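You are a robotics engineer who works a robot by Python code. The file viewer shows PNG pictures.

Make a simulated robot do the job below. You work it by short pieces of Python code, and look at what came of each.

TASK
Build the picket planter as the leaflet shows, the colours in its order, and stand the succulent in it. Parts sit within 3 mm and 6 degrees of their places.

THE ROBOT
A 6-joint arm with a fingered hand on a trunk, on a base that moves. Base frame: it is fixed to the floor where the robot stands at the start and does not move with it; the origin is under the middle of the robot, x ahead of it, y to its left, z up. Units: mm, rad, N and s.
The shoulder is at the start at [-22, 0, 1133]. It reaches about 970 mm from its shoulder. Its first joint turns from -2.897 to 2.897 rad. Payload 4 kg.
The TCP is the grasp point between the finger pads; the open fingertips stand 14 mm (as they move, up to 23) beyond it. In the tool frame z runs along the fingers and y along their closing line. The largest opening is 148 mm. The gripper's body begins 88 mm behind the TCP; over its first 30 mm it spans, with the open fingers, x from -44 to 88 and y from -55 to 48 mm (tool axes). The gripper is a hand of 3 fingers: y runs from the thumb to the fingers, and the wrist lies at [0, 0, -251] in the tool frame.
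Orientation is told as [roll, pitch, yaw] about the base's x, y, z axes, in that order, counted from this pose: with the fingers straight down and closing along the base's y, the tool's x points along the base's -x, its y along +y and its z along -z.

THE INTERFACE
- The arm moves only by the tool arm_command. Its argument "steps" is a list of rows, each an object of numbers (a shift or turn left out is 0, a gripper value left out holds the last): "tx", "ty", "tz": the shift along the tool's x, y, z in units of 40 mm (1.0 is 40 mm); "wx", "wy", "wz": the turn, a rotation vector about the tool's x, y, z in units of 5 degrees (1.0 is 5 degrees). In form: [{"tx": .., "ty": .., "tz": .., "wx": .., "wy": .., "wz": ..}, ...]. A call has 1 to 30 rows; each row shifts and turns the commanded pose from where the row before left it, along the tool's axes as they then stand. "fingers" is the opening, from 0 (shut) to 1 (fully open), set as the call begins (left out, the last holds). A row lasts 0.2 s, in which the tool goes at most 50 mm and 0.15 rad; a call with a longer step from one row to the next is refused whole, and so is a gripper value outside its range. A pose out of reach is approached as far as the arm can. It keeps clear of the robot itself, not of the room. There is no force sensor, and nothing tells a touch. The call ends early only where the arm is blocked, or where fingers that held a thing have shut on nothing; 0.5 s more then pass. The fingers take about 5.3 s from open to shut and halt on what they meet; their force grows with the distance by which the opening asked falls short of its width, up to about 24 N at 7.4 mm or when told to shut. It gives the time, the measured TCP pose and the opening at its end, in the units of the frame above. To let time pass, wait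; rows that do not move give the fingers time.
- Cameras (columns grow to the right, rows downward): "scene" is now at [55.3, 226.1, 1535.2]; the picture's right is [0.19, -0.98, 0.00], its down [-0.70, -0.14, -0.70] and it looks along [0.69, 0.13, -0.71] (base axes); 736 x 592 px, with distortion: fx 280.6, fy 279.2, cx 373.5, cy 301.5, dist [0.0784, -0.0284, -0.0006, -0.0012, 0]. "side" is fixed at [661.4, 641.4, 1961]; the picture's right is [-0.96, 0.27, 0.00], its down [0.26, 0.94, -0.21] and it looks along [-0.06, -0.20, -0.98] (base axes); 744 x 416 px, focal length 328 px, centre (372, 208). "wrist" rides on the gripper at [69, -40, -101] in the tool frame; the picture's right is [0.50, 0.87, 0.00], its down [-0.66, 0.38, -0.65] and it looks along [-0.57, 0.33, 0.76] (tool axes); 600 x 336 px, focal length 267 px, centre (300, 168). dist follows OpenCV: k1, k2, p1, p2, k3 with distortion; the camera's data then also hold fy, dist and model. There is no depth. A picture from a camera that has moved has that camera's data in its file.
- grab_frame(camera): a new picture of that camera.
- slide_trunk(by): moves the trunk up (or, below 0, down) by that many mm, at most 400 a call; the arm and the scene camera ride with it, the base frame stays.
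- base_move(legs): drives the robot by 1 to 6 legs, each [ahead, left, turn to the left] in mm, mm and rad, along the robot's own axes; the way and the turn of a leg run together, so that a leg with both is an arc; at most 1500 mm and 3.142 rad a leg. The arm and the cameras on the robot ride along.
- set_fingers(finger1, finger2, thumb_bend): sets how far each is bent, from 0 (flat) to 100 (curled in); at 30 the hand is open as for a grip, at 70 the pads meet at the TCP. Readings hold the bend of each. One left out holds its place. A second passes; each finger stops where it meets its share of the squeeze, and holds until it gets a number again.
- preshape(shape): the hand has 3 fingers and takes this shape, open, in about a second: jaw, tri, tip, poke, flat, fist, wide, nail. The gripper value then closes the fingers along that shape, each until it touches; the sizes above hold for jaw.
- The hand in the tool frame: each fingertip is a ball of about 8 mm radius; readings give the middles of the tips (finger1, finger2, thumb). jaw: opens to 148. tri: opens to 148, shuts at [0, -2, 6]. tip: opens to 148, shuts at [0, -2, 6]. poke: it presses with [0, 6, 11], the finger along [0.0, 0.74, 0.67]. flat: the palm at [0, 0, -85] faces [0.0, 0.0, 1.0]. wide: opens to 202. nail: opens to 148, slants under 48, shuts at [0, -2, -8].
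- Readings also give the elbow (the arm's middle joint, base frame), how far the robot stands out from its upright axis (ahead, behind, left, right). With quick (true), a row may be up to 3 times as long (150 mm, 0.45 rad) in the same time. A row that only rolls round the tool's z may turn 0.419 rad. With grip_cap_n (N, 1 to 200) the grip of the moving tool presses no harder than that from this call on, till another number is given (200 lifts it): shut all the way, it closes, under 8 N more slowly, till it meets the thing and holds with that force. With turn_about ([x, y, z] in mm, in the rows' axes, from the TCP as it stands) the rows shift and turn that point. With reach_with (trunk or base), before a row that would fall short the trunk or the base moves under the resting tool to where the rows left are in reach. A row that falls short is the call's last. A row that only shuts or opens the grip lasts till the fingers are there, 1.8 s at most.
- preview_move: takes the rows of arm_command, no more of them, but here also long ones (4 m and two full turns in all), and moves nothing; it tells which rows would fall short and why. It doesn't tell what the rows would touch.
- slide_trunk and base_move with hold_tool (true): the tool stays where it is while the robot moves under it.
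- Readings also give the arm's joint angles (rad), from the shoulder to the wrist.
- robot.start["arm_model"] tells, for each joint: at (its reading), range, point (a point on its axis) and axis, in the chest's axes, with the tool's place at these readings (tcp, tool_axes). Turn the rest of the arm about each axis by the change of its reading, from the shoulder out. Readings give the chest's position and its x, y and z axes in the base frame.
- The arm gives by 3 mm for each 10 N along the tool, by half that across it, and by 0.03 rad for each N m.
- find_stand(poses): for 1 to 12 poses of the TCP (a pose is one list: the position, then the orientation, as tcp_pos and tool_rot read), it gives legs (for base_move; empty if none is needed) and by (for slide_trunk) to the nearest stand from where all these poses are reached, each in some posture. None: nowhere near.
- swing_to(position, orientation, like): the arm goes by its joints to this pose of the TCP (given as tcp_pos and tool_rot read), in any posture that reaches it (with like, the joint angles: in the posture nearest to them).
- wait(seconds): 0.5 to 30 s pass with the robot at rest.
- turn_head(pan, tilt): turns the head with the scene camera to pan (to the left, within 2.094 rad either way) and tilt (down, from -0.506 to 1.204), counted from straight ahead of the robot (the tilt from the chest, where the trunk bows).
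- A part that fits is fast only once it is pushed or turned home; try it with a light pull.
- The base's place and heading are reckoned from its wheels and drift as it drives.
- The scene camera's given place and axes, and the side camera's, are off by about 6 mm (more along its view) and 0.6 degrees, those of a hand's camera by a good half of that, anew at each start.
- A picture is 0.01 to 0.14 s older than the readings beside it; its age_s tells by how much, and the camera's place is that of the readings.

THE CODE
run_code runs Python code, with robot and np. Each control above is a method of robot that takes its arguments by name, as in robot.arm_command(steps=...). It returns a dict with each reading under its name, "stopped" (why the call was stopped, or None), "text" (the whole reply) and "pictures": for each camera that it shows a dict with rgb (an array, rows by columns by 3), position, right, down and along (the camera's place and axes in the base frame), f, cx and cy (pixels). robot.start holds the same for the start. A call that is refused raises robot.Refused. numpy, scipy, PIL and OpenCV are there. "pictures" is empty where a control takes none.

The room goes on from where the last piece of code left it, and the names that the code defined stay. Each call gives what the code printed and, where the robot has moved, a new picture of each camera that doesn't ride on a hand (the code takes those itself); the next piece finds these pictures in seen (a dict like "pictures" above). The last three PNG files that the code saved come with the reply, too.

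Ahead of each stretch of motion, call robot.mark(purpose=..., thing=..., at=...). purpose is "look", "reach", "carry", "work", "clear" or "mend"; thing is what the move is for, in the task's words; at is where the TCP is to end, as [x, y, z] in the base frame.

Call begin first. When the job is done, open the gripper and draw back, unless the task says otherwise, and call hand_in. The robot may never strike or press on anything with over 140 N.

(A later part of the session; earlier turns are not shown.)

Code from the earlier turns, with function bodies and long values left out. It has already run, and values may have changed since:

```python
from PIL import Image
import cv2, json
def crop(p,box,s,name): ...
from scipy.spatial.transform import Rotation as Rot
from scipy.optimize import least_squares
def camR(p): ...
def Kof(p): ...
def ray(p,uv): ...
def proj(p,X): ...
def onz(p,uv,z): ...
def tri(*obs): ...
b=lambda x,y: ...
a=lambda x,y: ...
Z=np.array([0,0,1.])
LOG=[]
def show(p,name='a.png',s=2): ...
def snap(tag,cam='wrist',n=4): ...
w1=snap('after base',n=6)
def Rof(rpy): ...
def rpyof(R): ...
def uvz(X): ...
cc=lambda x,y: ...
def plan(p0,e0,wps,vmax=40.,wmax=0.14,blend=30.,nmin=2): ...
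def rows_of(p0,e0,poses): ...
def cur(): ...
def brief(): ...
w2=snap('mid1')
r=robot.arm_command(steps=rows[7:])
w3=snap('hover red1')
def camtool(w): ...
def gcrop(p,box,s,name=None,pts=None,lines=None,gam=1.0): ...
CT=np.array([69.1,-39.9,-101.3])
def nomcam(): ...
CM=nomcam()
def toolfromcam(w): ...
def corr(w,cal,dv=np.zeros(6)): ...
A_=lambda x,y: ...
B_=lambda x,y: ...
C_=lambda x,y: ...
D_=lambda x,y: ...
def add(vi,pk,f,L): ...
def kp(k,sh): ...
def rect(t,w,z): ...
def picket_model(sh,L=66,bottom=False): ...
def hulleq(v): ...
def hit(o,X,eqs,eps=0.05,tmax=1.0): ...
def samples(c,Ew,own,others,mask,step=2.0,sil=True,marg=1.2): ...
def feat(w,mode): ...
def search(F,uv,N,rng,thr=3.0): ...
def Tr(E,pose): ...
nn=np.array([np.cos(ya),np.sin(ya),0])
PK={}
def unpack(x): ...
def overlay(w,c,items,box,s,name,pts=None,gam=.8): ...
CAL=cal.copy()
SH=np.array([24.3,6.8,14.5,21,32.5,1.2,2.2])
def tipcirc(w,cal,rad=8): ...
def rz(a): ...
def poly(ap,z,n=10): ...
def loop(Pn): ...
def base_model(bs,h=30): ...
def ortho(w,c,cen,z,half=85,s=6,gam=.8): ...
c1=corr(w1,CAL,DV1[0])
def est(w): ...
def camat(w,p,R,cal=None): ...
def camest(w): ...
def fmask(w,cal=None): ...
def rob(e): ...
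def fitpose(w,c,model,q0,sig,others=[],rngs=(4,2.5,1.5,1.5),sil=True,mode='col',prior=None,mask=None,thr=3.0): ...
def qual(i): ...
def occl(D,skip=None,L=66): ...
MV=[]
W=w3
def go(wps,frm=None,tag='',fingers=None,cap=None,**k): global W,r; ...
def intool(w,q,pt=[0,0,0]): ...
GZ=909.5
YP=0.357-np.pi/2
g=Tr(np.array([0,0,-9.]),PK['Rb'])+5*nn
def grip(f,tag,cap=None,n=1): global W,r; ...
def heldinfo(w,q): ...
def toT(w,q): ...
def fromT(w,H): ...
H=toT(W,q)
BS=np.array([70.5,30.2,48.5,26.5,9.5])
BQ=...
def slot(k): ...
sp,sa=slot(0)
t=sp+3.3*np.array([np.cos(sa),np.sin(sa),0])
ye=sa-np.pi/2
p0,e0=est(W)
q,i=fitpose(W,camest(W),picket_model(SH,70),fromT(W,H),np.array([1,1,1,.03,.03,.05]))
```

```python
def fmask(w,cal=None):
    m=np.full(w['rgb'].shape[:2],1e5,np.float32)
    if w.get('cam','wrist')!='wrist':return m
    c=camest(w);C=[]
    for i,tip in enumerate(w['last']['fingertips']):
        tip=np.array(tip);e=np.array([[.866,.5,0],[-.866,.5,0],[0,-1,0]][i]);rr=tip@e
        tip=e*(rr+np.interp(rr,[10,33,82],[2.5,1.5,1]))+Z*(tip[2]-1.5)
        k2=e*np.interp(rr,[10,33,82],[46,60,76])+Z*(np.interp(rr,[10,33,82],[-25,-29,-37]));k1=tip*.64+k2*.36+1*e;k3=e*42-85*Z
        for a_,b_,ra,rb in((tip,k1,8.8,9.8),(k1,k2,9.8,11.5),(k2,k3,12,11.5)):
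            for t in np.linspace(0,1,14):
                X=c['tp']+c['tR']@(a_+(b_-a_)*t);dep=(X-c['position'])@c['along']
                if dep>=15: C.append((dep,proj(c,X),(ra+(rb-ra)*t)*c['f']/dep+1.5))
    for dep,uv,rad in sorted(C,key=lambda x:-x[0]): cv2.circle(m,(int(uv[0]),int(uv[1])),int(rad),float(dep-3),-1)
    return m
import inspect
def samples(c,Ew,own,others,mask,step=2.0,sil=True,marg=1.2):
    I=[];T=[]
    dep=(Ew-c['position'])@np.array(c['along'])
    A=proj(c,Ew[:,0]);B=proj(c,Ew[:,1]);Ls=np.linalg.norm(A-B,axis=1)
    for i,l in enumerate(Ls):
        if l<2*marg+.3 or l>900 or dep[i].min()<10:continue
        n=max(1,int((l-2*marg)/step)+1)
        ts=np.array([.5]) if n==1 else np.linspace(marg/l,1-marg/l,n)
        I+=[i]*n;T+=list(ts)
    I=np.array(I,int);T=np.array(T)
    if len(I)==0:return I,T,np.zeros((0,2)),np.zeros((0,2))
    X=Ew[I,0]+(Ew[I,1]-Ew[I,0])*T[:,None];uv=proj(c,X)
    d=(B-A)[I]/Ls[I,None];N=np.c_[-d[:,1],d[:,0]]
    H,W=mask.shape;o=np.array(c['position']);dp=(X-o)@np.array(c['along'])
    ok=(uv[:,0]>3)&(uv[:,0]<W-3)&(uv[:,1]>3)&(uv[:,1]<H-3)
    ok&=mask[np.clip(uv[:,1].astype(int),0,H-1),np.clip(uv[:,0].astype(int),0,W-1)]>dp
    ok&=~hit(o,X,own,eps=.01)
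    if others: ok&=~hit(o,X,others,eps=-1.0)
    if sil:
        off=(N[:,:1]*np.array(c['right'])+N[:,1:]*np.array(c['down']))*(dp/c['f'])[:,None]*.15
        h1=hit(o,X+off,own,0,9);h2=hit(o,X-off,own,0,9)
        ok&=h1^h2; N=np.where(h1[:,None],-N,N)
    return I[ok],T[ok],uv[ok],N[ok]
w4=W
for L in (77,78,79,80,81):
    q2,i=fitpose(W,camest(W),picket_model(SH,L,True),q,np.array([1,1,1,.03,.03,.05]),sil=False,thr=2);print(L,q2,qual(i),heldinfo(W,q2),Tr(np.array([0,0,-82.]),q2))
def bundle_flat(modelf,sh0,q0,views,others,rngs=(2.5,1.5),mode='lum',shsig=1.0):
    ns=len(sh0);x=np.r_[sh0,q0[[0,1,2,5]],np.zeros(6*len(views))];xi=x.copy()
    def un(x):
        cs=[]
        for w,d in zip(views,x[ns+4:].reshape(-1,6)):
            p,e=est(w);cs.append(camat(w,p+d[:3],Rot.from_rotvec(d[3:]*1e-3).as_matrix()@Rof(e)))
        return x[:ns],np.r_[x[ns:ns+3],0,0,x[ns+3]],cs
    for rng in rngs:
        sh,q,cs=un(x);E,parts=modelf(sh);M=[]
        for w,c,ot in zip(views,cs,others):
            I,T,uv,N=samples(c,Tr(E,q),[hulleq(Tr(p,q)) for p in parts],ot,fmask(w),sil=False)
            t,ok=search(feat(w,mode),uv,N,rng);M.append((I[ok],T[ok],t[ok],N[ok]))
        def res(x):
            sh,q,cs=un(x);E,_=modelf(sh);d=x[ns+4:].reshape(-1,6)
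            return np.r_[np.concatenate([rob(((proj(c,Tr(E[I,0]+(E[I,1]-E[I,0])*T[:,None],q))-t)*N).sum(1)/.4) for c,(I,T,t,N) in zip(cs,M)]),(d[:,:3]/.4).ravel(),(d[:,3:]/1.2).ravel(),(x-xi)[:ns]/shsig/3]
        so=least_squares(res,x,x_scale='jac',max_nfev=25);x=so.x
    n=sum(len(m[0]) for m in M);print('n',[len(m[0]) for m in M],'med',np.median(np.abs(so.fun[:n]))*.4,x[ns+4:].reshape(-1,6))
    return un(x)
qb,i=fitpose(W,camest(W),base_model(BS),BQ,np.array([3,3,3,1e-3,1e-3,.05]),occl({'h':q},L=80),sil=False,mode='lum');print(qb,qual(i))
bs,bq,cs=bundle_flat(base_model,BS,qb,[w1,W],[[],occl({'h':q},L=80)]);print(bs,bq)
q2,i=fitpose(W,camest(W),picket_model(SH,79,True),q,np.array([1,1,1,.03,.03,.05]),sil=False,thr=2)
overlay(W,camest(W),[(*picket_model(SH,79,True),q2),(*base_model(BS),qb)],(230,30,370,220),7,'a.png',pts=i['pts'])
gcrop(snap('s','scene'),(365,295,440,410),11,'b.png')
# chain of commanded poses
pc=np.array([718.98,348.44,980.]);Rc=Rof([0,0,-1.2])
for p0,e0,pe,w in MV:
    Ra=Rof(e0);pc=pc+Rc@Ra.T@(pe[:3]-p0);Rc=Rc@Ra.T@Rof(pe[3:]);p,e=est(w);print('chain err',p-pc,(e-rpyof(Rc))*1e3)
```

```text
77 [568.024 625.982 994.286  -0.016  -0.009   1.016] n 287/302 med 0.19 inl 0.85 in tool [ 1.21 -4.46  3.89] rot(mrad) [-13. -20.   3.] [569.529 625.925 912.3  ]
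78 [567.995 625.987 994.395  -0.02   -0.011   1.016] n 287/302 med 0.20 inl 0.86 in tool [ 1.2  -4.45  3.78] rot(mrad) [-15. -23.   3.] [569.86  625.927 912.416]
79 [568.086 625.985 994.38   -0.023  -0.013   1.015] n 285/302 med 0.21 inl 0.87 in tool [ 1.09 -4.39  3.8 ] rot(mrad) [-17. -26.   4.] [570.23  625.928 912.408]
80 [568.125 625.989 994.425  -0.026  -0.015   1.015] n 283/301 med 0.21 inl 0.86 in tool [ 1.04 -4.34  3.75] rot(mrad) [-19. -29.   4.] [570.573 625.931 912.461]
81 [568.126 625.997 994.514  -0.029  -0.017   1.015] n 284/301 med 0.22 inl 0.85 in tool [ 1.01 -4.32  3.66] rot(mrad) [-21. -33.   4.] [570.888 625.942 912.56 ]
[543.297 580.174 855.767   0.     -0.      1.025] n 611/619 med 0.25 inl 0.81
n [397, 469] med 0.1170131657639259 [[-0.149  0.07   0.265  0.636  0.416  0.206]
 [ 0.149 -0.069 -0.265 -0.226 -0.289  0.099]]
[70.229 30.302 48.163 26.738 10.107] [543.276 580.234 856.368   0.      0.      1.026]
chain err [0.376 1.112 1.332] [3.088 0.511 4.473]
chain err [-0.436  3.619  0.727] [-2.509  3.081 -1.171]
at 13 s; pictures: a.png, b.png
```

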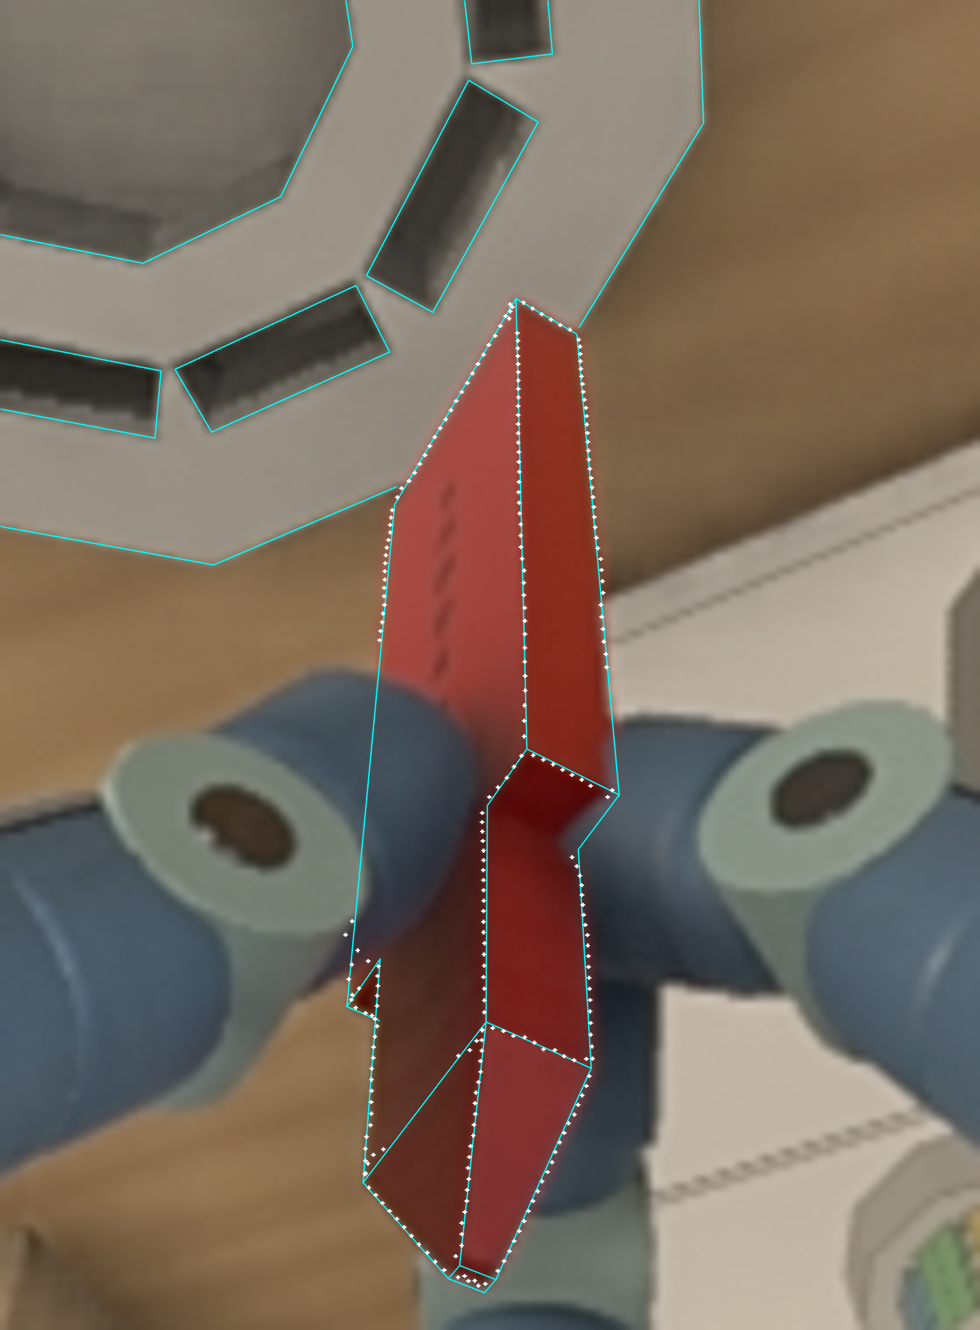

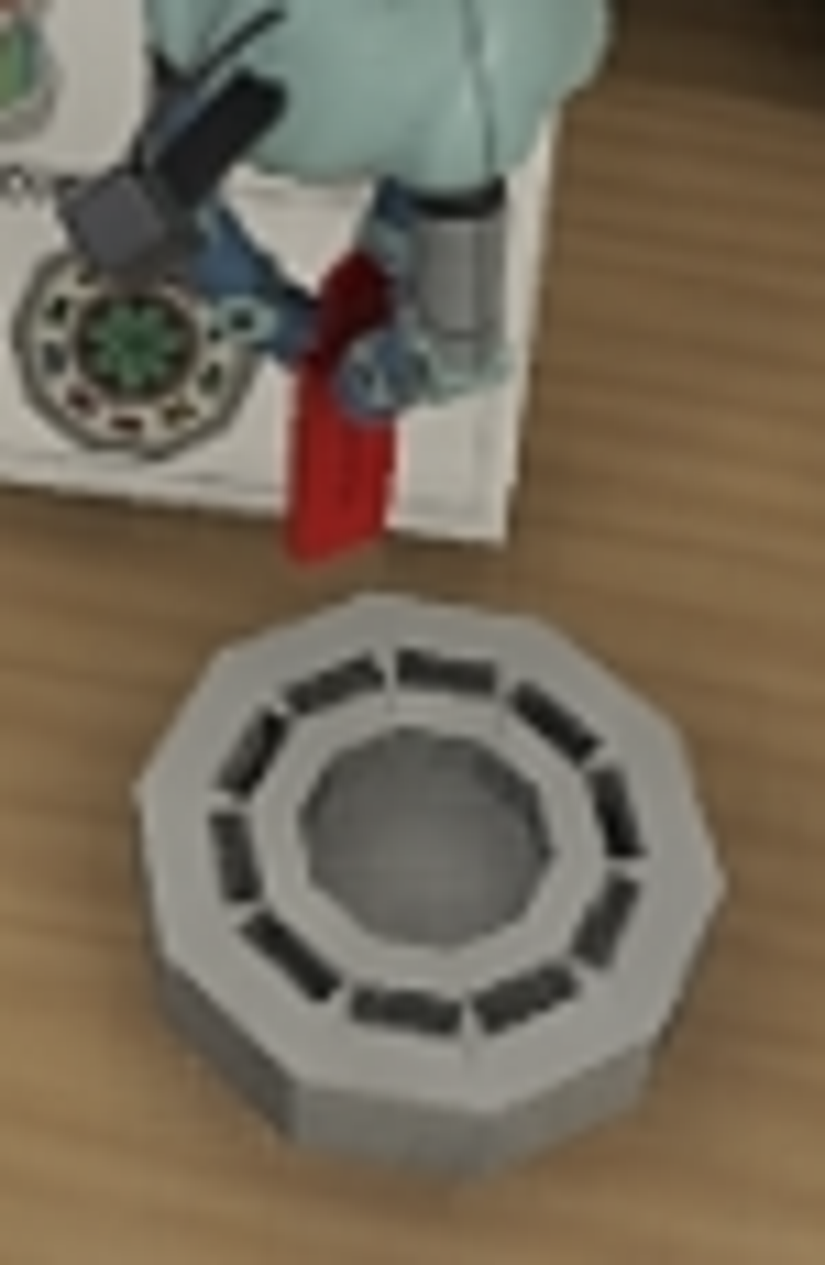

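```python
BS=bs.copy();BQ=bq.copy()
def feat(w,mode):
    key='g_'+mode
    if key not in w:
        y=cv2.cvtColor(w['rgb'].astype(np.float32)/255,cv2.COLOR_RGB2YCrCb)*100
        w[key]=y*np.array({'col':[1,1,1],'lum':[1,.5,.5]}[mode],np.float32)
    return w[key]
wa=[w for w in LOG if w['tag']=='at red1'][0];wg=[w for w in LOG if w['tag']=='grip red1'][0]
views=[w1,w2,w3,wa,wg,w4]
objs=dict(PK);objs['Rb']=np.array([713.7,344.6,912.5,-.006,-.005,.35]);objs['Rg']=np.array([716.3,345.3,913.3,-.007,.017,.35]);objs['Rh']=q2.copy()
names=list(objs);rack=[names.index(n) for n in PK]
vis=[rack+[names.index('Rb')]]*4+[rack+[names.index('Rg')],rack+[names.index('Rh')]]
nv=len(views)
x=np.r_[CAL,SH,78,0,np.zeros(6*nv),np.ravel([objs[n] for n in names])];xi=x.copy()
ES=[est(w) for w in views];FM=[fmask(w) for w in views]
def unpack(x):
    dv=x[15:15+6*nv].reshape(-1,6)
    cs=[camat(w,p+d[:3],Rot.from_rotvec(d[3:]*1e-3).as_matrix()@Rof(e),x[:6]) for w,(p,e),d in zip(views,ES,dv)]
    return x[:6],x[6:13],x[13],x[14],dv,x[15+6*nv:].reshape(-1,6),cs
for rng in (1.5,1.25):
    cal,sh,L,bias,dv,pk,cs=unpack(x);mods=[picket_model(sh,60),picket_model(sh,L,True)];M=[]
    eqs=[[hulleq(Tr(p,q)) for p in mods[n=='Rh'][1]] for n,q in zip(names,pk)]
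    for vi,w in enumerate(views):
        for k in vis[vi]:
            E=mods[names[k]=='Rh'][0];ot=sum([eqs[j] for j in vis[vi] if j!=k],[])
            I,T,uv,N=samples(cs[vi],Tr(E,pk[k]),eqs[k],ot,FM[vi])
            if len(I)<3:continue
            t,ok=search(feat(w,'col'),uv,N,rng,2.5);M.append((vi,k,I[ok],T[ok],t[ok],N[ok],1))
            I2,T,uv,N=samples(cs[vi],Tr(E,pk[k]),eqs[k],ot,FM[vi],sil=False);s_=~np.isin(I2,I)
            if s_.sum()<2 or vi<2:continue
            I,T,uv,N=I2[s_],T[s_],uv[s_],N[s_]
            t,ok=search(feat(w,'col'),uv,N,rng,2.5);M.append((vi,k,I[ok],T[ok],t[ok],N[ok],0))
    def res(x):
        cal,sh,L,bias,dv,pk,cs=unpack(x);Es=[picket_model(sh,60)[0],picket_model(sh,L,True)[0]];o=[]
        for vi,k,I,T,t,N,s in M:
            if len(I)==0:continue
            E=Es[names[k]=='Rh'];X=Tr(E[I,0]+(E[I,1]-E[I,0])*T[:,None],pk[k]);o.append(rob((((proj(cs[vi],X)-t)*N).sum(1)+s*bias)/.3))
        pr=pk[:-2]
        return np.r_[np.concatenate(o),cal[:3]/2.5,cal[3:]/6,(dv[:,:3]/.35).ravel(),(dv[:,3:]/1.).ravel(),(pr[:,3:5]/.008).ravel(),(pr[:,5]-pr[:,5].mean())/.012,(pr[:,2]-pr[:,2].mean())/.1,(x-xi)/30]
    so=least_squares(res,x,x_scale='jac',max_nfev=12);x=so.x
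    n_=sum(len(m[2]) for m in M);print(rng,n_,np.median(np.abs(so.fun[:n_]))*.3)
cal,sh,L,bias,dv,pk,cs=unpack(x);print(cal,sh,L,bias,dv,sep='\n');print(np.sqrt(np.diag(np.linalg.inv(so.jac.T@so.jac)))[:15])
for n,q in zip(names,pk):print(n,q)
overlay(W,cs[-1],[(*picket_model(sh,L,True),pk[-1])],(230,30,370,220),7,'a.png');
```

```text
1.5 3046 0.11243502438924563
1.25 3622 0.11047839224111702
[ 0.648 -2.666 -0.067  0.64   0.003  4.133]
[25.041  7.027 15.078 20.837 31.979  1.905  2.606]
75.82516340865158
-0.20351240225071132
[[-0.056  0.394  0.401  0.5   -0.052  0.624]
 [-0.347 -0.313  0.67  -0.459  0.469 -1.181]
 [ 0.782  0.054 -0.507  0.712 -0.025 -0.451]
 [-0.312  0.225 -0.37  -0.156 -0.084 -0.381]
 [-0.252  0.215 -0.393  0.216 -0.669 -0.316]
 [ 0.192 -0.571  0.202 -0.93   0.04   1.619]]
[0.376 0.387 2.394 0.94  0.911 1.565 0.055 0.024 0.038 0.053 0.078 0.059 0.035 0.827 0.024]
Bb [750.605 247.353 911.448   0.002   0.      0.35 ]
Yb [732.341 295.886 911.354  -0.      0.002   0.34 ]
Pb [695.958 393.106 911.392   0.002   0.004   0.355]
Gb [677.776 441.667 911.313  -0.      0.      0.352]
Rf [638.497 204.886 911.302  -0.007   0.005   0.36 ]
Gf [620.252 253.805 911.335   0.002  -0.      0.355]
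Bf [602.061 302.555 911.347  -0.001   0.001   0.354]
Pf [583.805 351.065 911.348  -0.     -0.005   0.353]
Yf [565.339 399.356 911.359  -0.012   0.008   0.359]
Rb [714.243 344.471 911.294  -0.001   0.      0.352]
Rg [716.051 345.56  912.835   0.003   0.025   0.359]
Rh [569.184 625.406 993.053  -0.003   0.      1.02 ]
at 13 s; pictures: a.png
```

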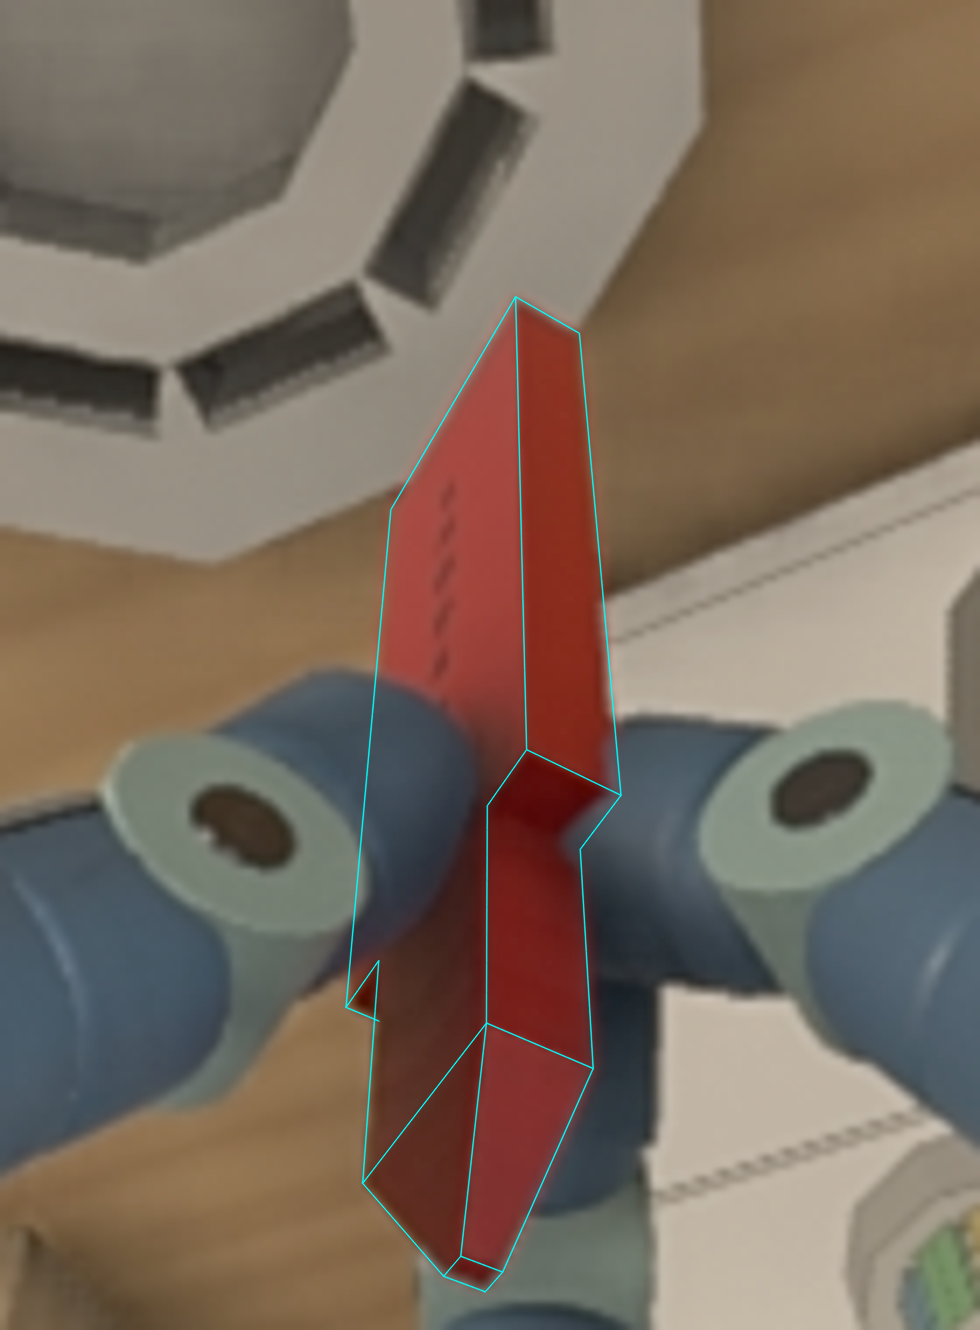

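```python
CAL=cal.copy();SH=np.array([25,7,15,20.9,32,1.9,2.6]);LV=76.;BIAS=-.2
for n,q in zip(names,pk):
    if n in PK:PK[n]=q.copy()
def fitpose(w,c,model,q0,sig,others=[],rngs=(4,2.5,1.5,1.25),mode='col',prior=None,mask=None,thr=2.5,bias=BIAS,sil=None):
    E,parts=model;q=np.array(q0,float);m=fmask(w) if mask is None else mask;pr=np.array(q0 if prior is None else prior,float);sig=np.array(sig,float)
    for rng in rngs:
        own=[hulleq(Tr(p,q)) for p in parts]
        I,T,uv,N=samples(c,Tr(E,q),own,others,m,sil=True,step=1.5);S=np.ones(len(I))
        if sil is False or (sil is None and rng<2):
            I2,T2,uv2,N2=samples(c,Tr(E,q),own,others,m,sil=False,step=1.5);s_=~np.isin(I2+T2,I+T)
            I,T,uv,N,S=np.r_[I,I2[s_]],np.r_[T,T2[s_]],np.r_[uv,uv2[s_]],np.r_[N,N2[s_]],np.r_[S,np.zeros(s_.sum())]
        if len(I)<4:return q,dict(n=0,of=0,med=9,inl=0,pts=np.zeros((0,2)))
        t,ok=search(feat(w,mode),uv,N,rng,thr);I,T,t,N,S=I[ok],T[ok],t[ok],N[ok],S[ok]
        if len(I)<4:return q,dict(n=0,of=0,med=9,inl=0,pts=np.zeros((0,2)))
        X=E[I,0]+(E[I,1]-E[I,0])*T[:,None];sg=max(.3,rng*.22)
        f=lambda q:((proj(c,Tr(X,q))-t)*N).sum(1)+S*bias
        so=least_squares(lambda q:np.r_[rob(f(q)/sg),(q-pr)/sig],q,x_scale=sig);q=so.x
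    e=f(q)
    return q,dict(n=len(e),of=len(ok),med=float(np.median(np.abs(e))),inl=float(np.mean(np.abs(e)<.5)),pts=t)
qh,i=fitpose(W,camest(W),picket_model(SH,LV,True),pk[-1],[1,1,1,.03,.03,.05]);print(qh,qual(i),heldinfo(W,qh));H=toT(W,qh)
bs,bq,cs=bundle_flat(base_model,BS,BQ,[w1,W],[[],occl({'h':qh},L=78)]);print(bs,bq);BS=bs;BQ=bq
IN={}
def rel(qb,k,X):
    """point in the frame of slot k: radial, tangential, above the base's top"""
    return rz(qb[5]+k*np.pi/5).T@(X-qb[:3])-[BS[2],0,0]
def measure(k,flip=False,pic=True):
    global H,qh,qb
    c=camest(W);q0=fromT(W,H);Lv=min(LV,q0[2]-BQ[2]-1.5)
    qh,i=fitpose(W,c,picket_model(SH,Lv,Lv==LV),q0,[.7,.7,.7,.03,.03,.05],occl(IN));H=toT(W,qh)
    qb,j=fitpose(W,c,base_model(BS),BQ,[2,2,.3,1e-3,1e-3,.02],occl({'h':qh},L=Lv+2)+occl(IN),sil=False,mode='lum',bias=0,rngs=(3,2,1.25))
    Rp=rz(qb[5]+k*np.pi/5).T@Rot.from_euler('xyz',qh[3:]).as_matrix()@rz(np.pi*flip)
    print('picket',qual(i),heldinfo(W,qh));print('base',qb,qual(j))
    print('foot in slot',rel(qb,k,Tr(np.array([0,0,-80.]),qh)),'shoulder',rel(qb,k,qh[:3]),'rot',(Rot.from_matrix(Rp).as_rotvec()*1e3).round())
    if pic:
        a_=overlay(W,c,[(*picket_model(SH,LV,True),qh),(*base_model(BS),qb)]+[(*picket_model(SH,LV),q) for q in IN.values()],(220,20,380,230),4.5,None)
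        Image.fromarray(np.hstack([a_,gcrop(W,(220,20,380,230),4.5,gam=.8)])).save('a.png')
def aim(k,h,flip=False,off=(0,0)):
    """tool pose that stands the held picket upright over slot k, its foot h above the base's top"""
    a=qb[5]+k*np.pi/5;Ps=qb[:3]+rz(a)@[BS[2]+off[0],off[1],80+h];R=rz(a+np.pi*flip)@H[1].T
    e=rpyof(R);e[2]+=2*np.pi*np.round((est(W)[1][2]-e[2])/(2*np.pi))
    return Ps-R@H[0],e
measure(0,pic=False)
go([aim(0,25),aim(0,4)],tag='above slot0',vmax=20,blend=10)
measure(0)
```

```text
[568.863 625.975 992.967  -0.004  -0.001   1.017] n 276/296 med 0.15 inl 0.90 in tool [ 0.59 -4.09  5.21] rot(mrad) [-5. -8.  2.]
n [397, 472] med 0.11537165673120678 [[-0.318  0.079  0.38   1.101  0.743  0.489]
 [ 0.318 -0.078 -0.38  -0.104 -0.639  0.189]]
[70.305 30.36  48.214 26.848 10.192] [542.883 580.27  855.971   0.      0.      1.024]
picket n 277/297 med 0.15 inl 0.90 in tool [ 0.59 -4.09  5.21] rot(mrad) [-5. -8.  2.]
base [542.467 580.372 856.351   0.      0.      1.024] n 622/632 med 0.10 inl 0.98
foot in slot [ 4.556  0.825 56.62 ] shoulder [  4.463   1.162 136.619] rot [-4. -1. -7.]
above slot0 5 rows; err [-0.52 -1.55  0.29] [ 2.2 -4.5  1.9]
t 14.6 tcp [569.8, 622.9, 936.3] rot [-0.002, 0.003, -0.543] gap 4.1 tips [[6.0, 3.9, 4.9], [-4.1, 4.4, 4.5], [-0.2, -11.0, 6.1]] q [-0.454, 0.672, 0.0, 1.45, -0.066, 0.913, -0.138] chest [154.3, 173.6, 1136.3] stopped None
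picket n 278/300 med 0.16 inl 0.89 in tool [ 0.7  -4.31  5.33] rot(mrad) [-2.  0. -2.]
base [541.904 579.898 856.529  -0.     -0.      1.025] n 735/743 med 0.12 inl 0.92
foot in slot [-1.209 -0.328  3.975] shoulder [-1.097 -0.608 83.974] rot [4. 1. 5.]
at 15 s; pictures: scene, side, a.png
```

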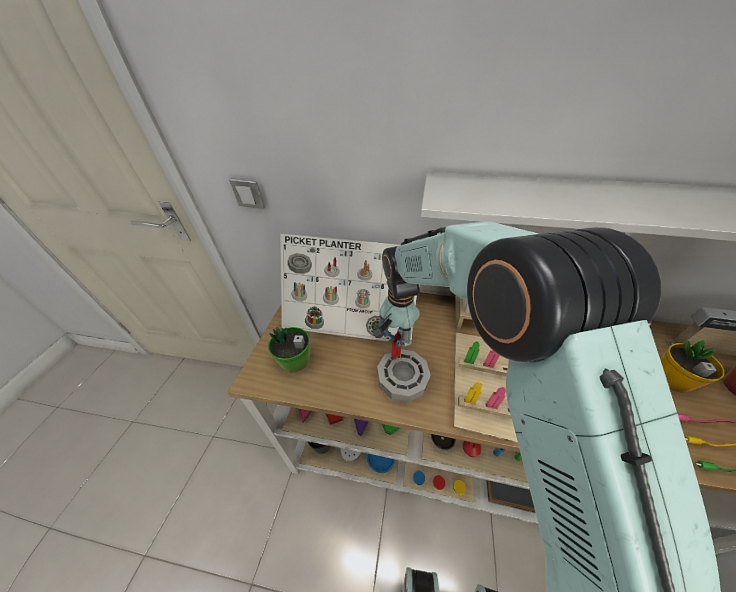

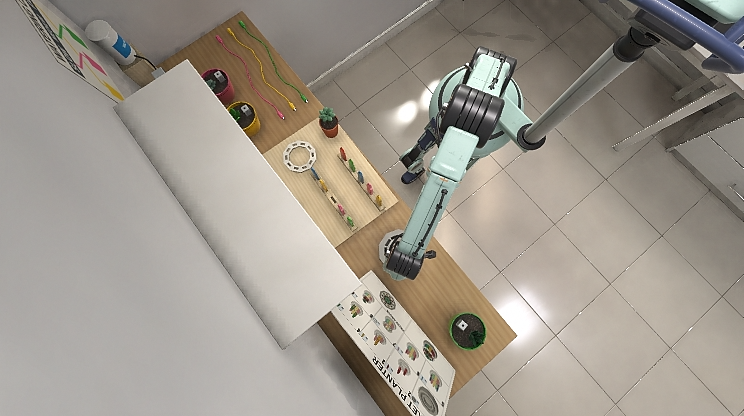

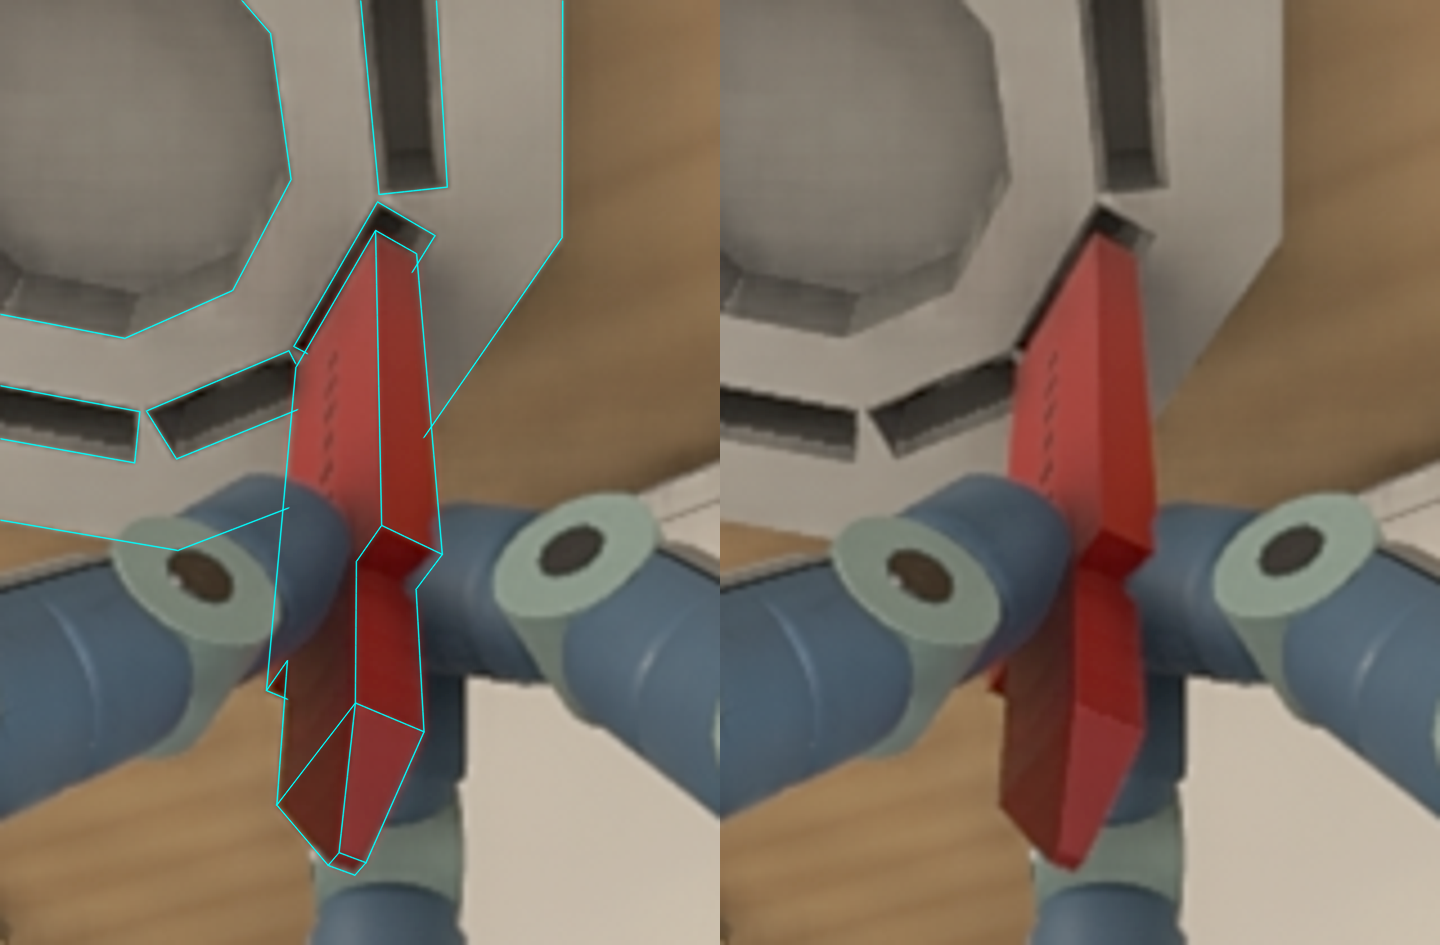

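```python
BQ[:3]=[542.3,580.1,856.4]
go([aim(0,1.5),aim(0,-10)],tag='in slot0',vmax=6,blend=1)
measure(0)
```

```text
in slot0 5 rows; err [ 0.47 -0.97 -0.38] [-3.   3.3  4.5]
t 15.9 tcp [570.4, 623.8, 922.7] rot [-0.004, 0.003, -0.543] gap 4.2 tips [[6.0, 3.9, 4.9], [-4.1, 4.4, 4.5], [-0.2, -11.0, 6.1]] q [-0.454, 0.695, 0.0, 1.454, -0.068, 0.887, -0.134] chest [154.3, 173.6, 1136.3] stopped None
picket n 235/259 med 0.18 inl 0.86 in tool [ 0.52 -4.33  5.37] rot(mrad) [-6. -5.  1.]
base [542.964 579.468 856.572   0.      0.001   1.025] n 720/729 med 0.15 inl 0.91
foot in slot [ -0.734  -0.08  -10.451] shoulder [-0.812  0.066 69.549] rot [-2. -1.  1.]
at 16 s; pictures: scene, side, a.png
```

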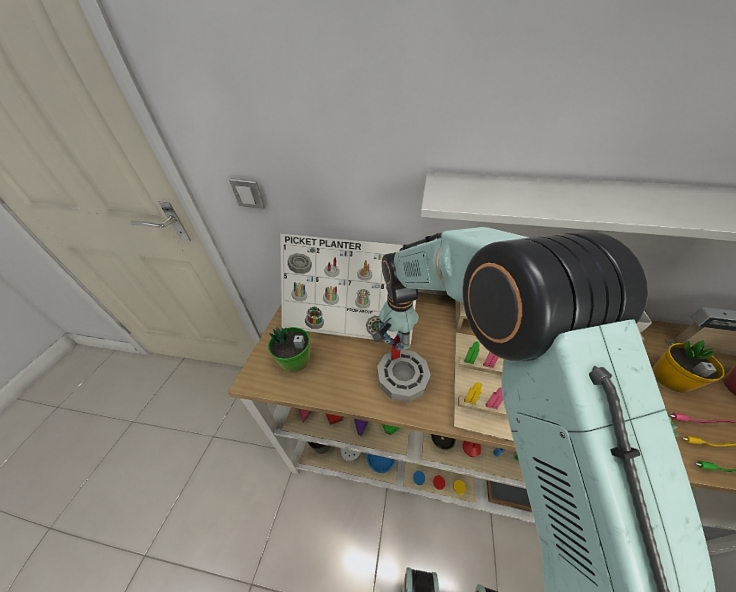

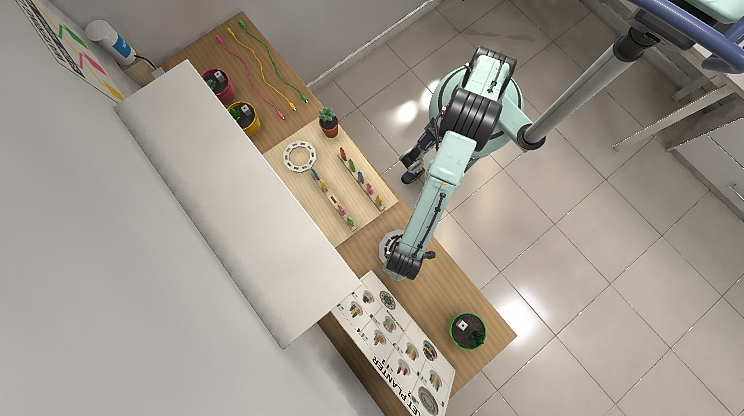

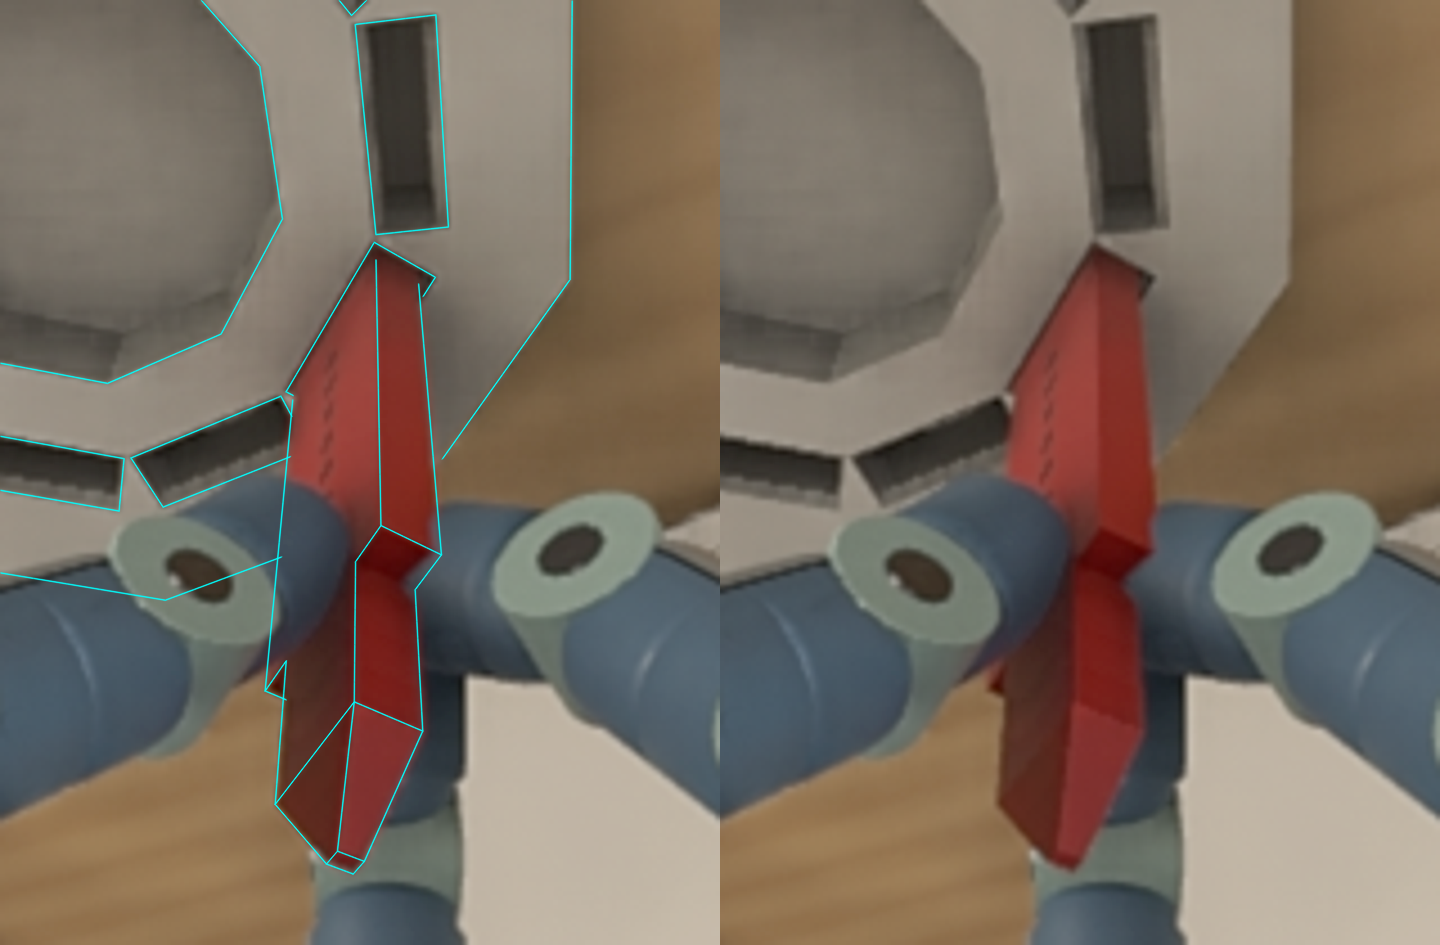

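```python
c=camest(W);a1=qb[5]+np.pi/5;L_=[]
for d in (10,15,20,25,30):
    X=[qb[:3]+rz(a1)@[BS[2]+s,-13,-d] for s in (2,9)];L_.append(tuple(proj(c,np.array(X))))
gcrop(W,(285,15,335,85),14,'a.png',lines=L_,gam=.5);
```

```text
at 16 s; pictures: a.png
```

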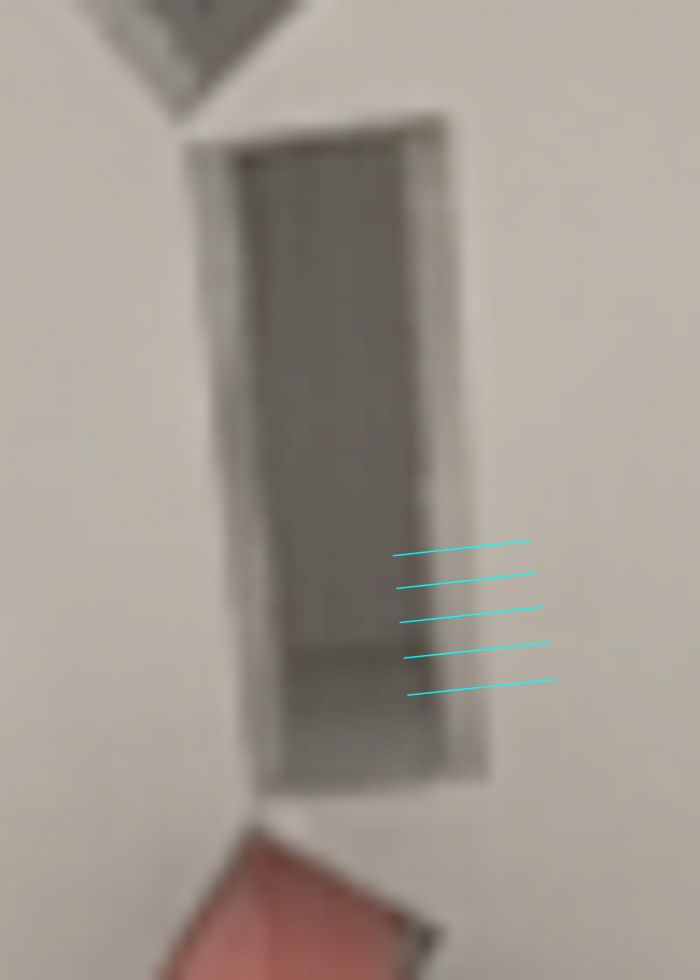

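```python
tp,te=aim(0,-22)
robot.mark(purpose="work",thing="first red picket",at=[float(v) for v in tp])
go([(tp,est(W)[1])],tag='press slot0',vmax=6)
measure(0)
```

```text
press slot0 4 rows; err [0.22 0.18 3.87] [3.8 0.  0.3]
t 17.1 tcp [570.9, 625.5, 914.8] rot [0.0, 0.003, -0.543] gap 4.5 tips [[6.0, 3.9, 4.9], [-4.1, 4.4, 4.5], [-0.2, -11.0, 6.1]] q [-0.452, 0.71, 0.0, 1.45, -0.068, 0.873, -0.134] chest [153.9, 173.2, 1136.4] stopped None
picket n 218/253 med 0.20 inl 0.87 in tool [ 0.55 -4.51  4.71] rot(mrad) [ 5. -3. -0.]
base [542.667 579.287 856.437   0.      0.      1.025] n 750/759 med 0.18 inl 0.89
foot in slot [  0.002  -0.205 -17.351] shoulder [ 0.471 -0.225 62.648] rot [0. 6. 3.]
at 17 s; pictures: scene, side, a.png
```

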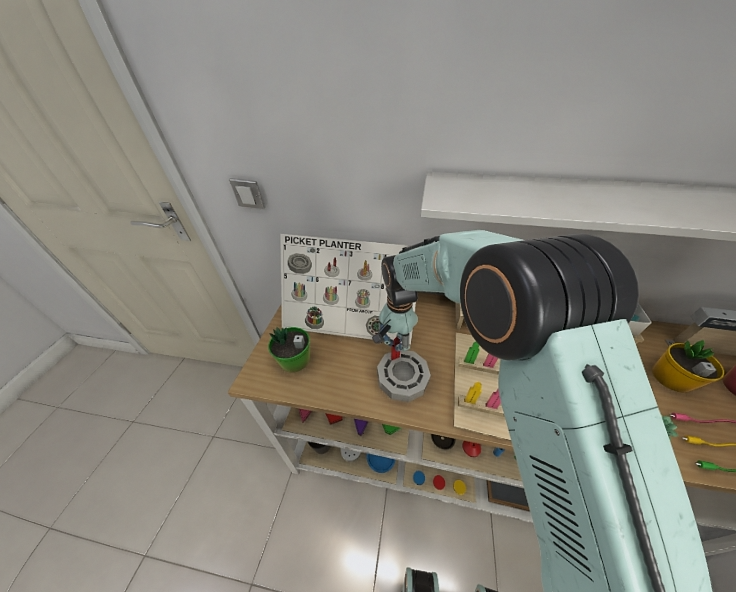

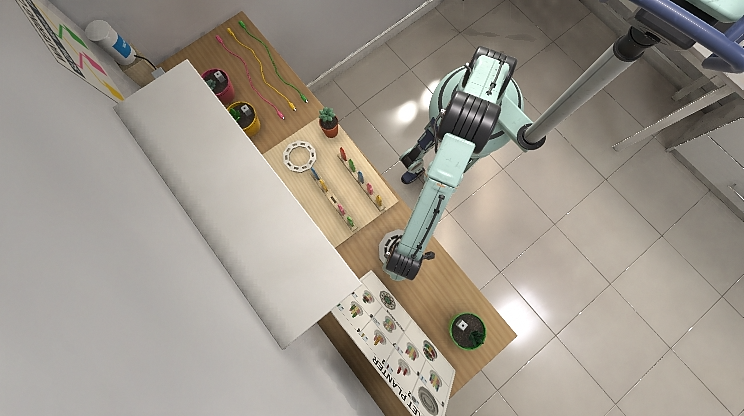

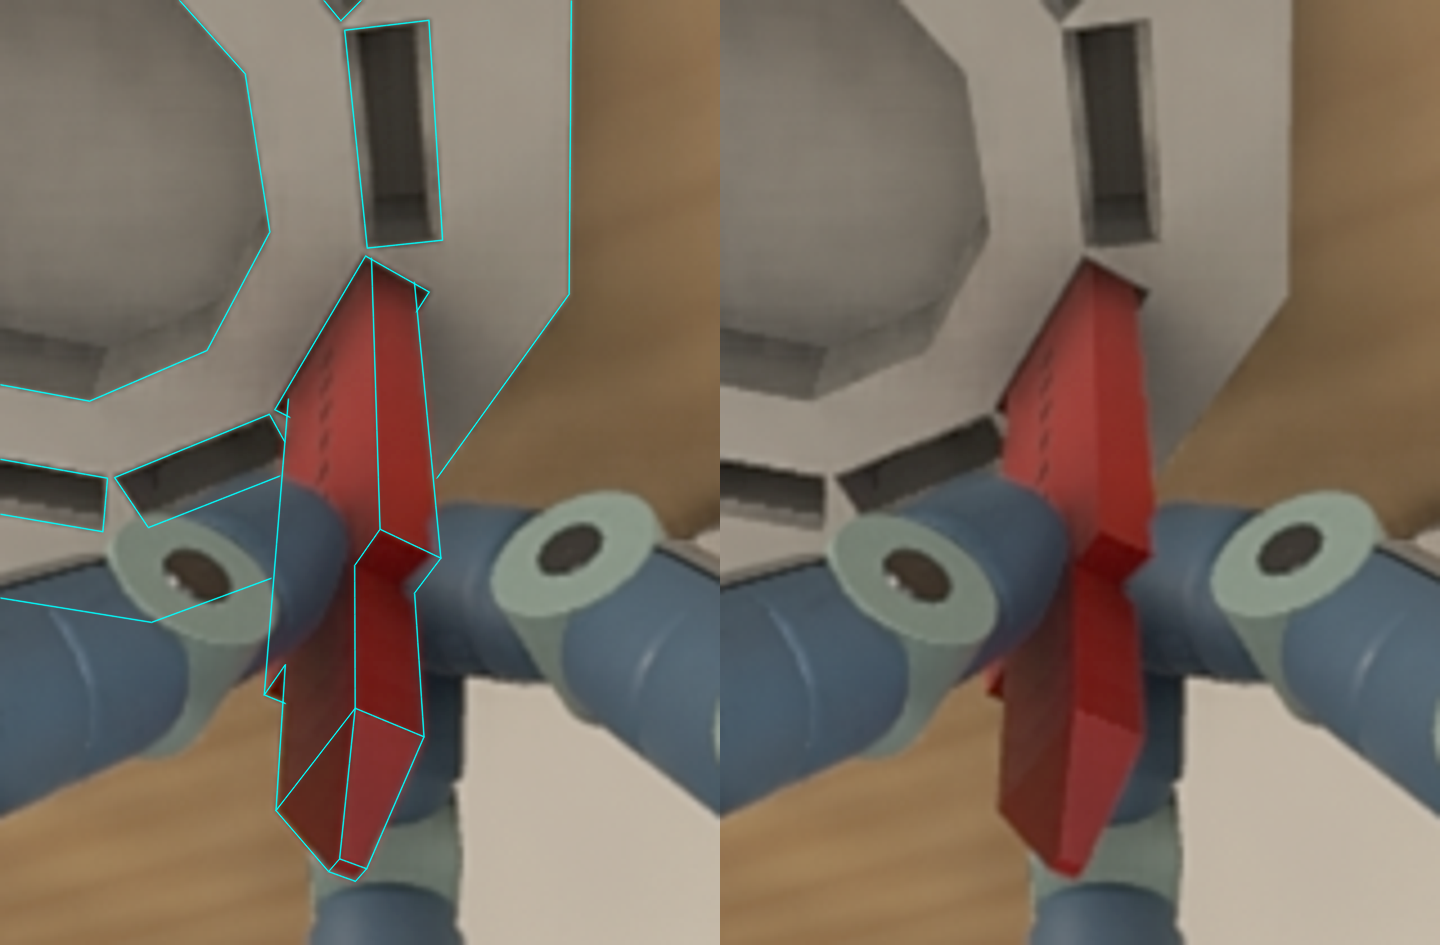

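```python
p0,e0=est(W)
go([(p0+[0,0,6],e0)],tag='pull slot0',vmax=6)
measure(0)
c2,c3=camest(w2),camest(w3)
print(tri((camest(w1),np.array(cc(778,588))),(c2,np.array([794/2,213/2]))))
gcrop(wa,(60,0,140,160),7,'b.png');gcrop(w3,(240,220,290,260),14,'c.png');
```

```text
pull slot0 3 rows; err [-0.56  0.54 -3.14] [-2.4  0.2  0.1]
t 18.0 tcp [570.7, 624.5, 917.6] rot [-0.002, 0.003, -0.543] gap 4.4 tips [[6.0, 3.9, 4.9], [-4.1, 4.4, 4.5], [-0.2, -11.0, 6.1]] q [-0.454, 0.705, 0.0, 1.449, -0.068, 0.88, -0.134] chest [154.3, 173.6, 1136.3] stopped None
picket n 223/259 med 0.20 inl 0.87 in tool [ 0.66 -4.62  5.02] rot(mrad) [ 3. -3.  1.]
base [542.112 579.745 856.805  -0.      0.      1.025] n 742/747 med 0.17 inl 0.88
foot in slot [ -0.073  -0.061 -15.154] shoulder [ 0.415 -0.084 64.845] rot [0. 6. 2.]
(array([ 534.959,  298.43 , 1259.363]), [array([-30.7,  -6.2]), array([13.7, -6.7])])
at 18 s; pictures: scene, side, a.png, b.png, c.png
```

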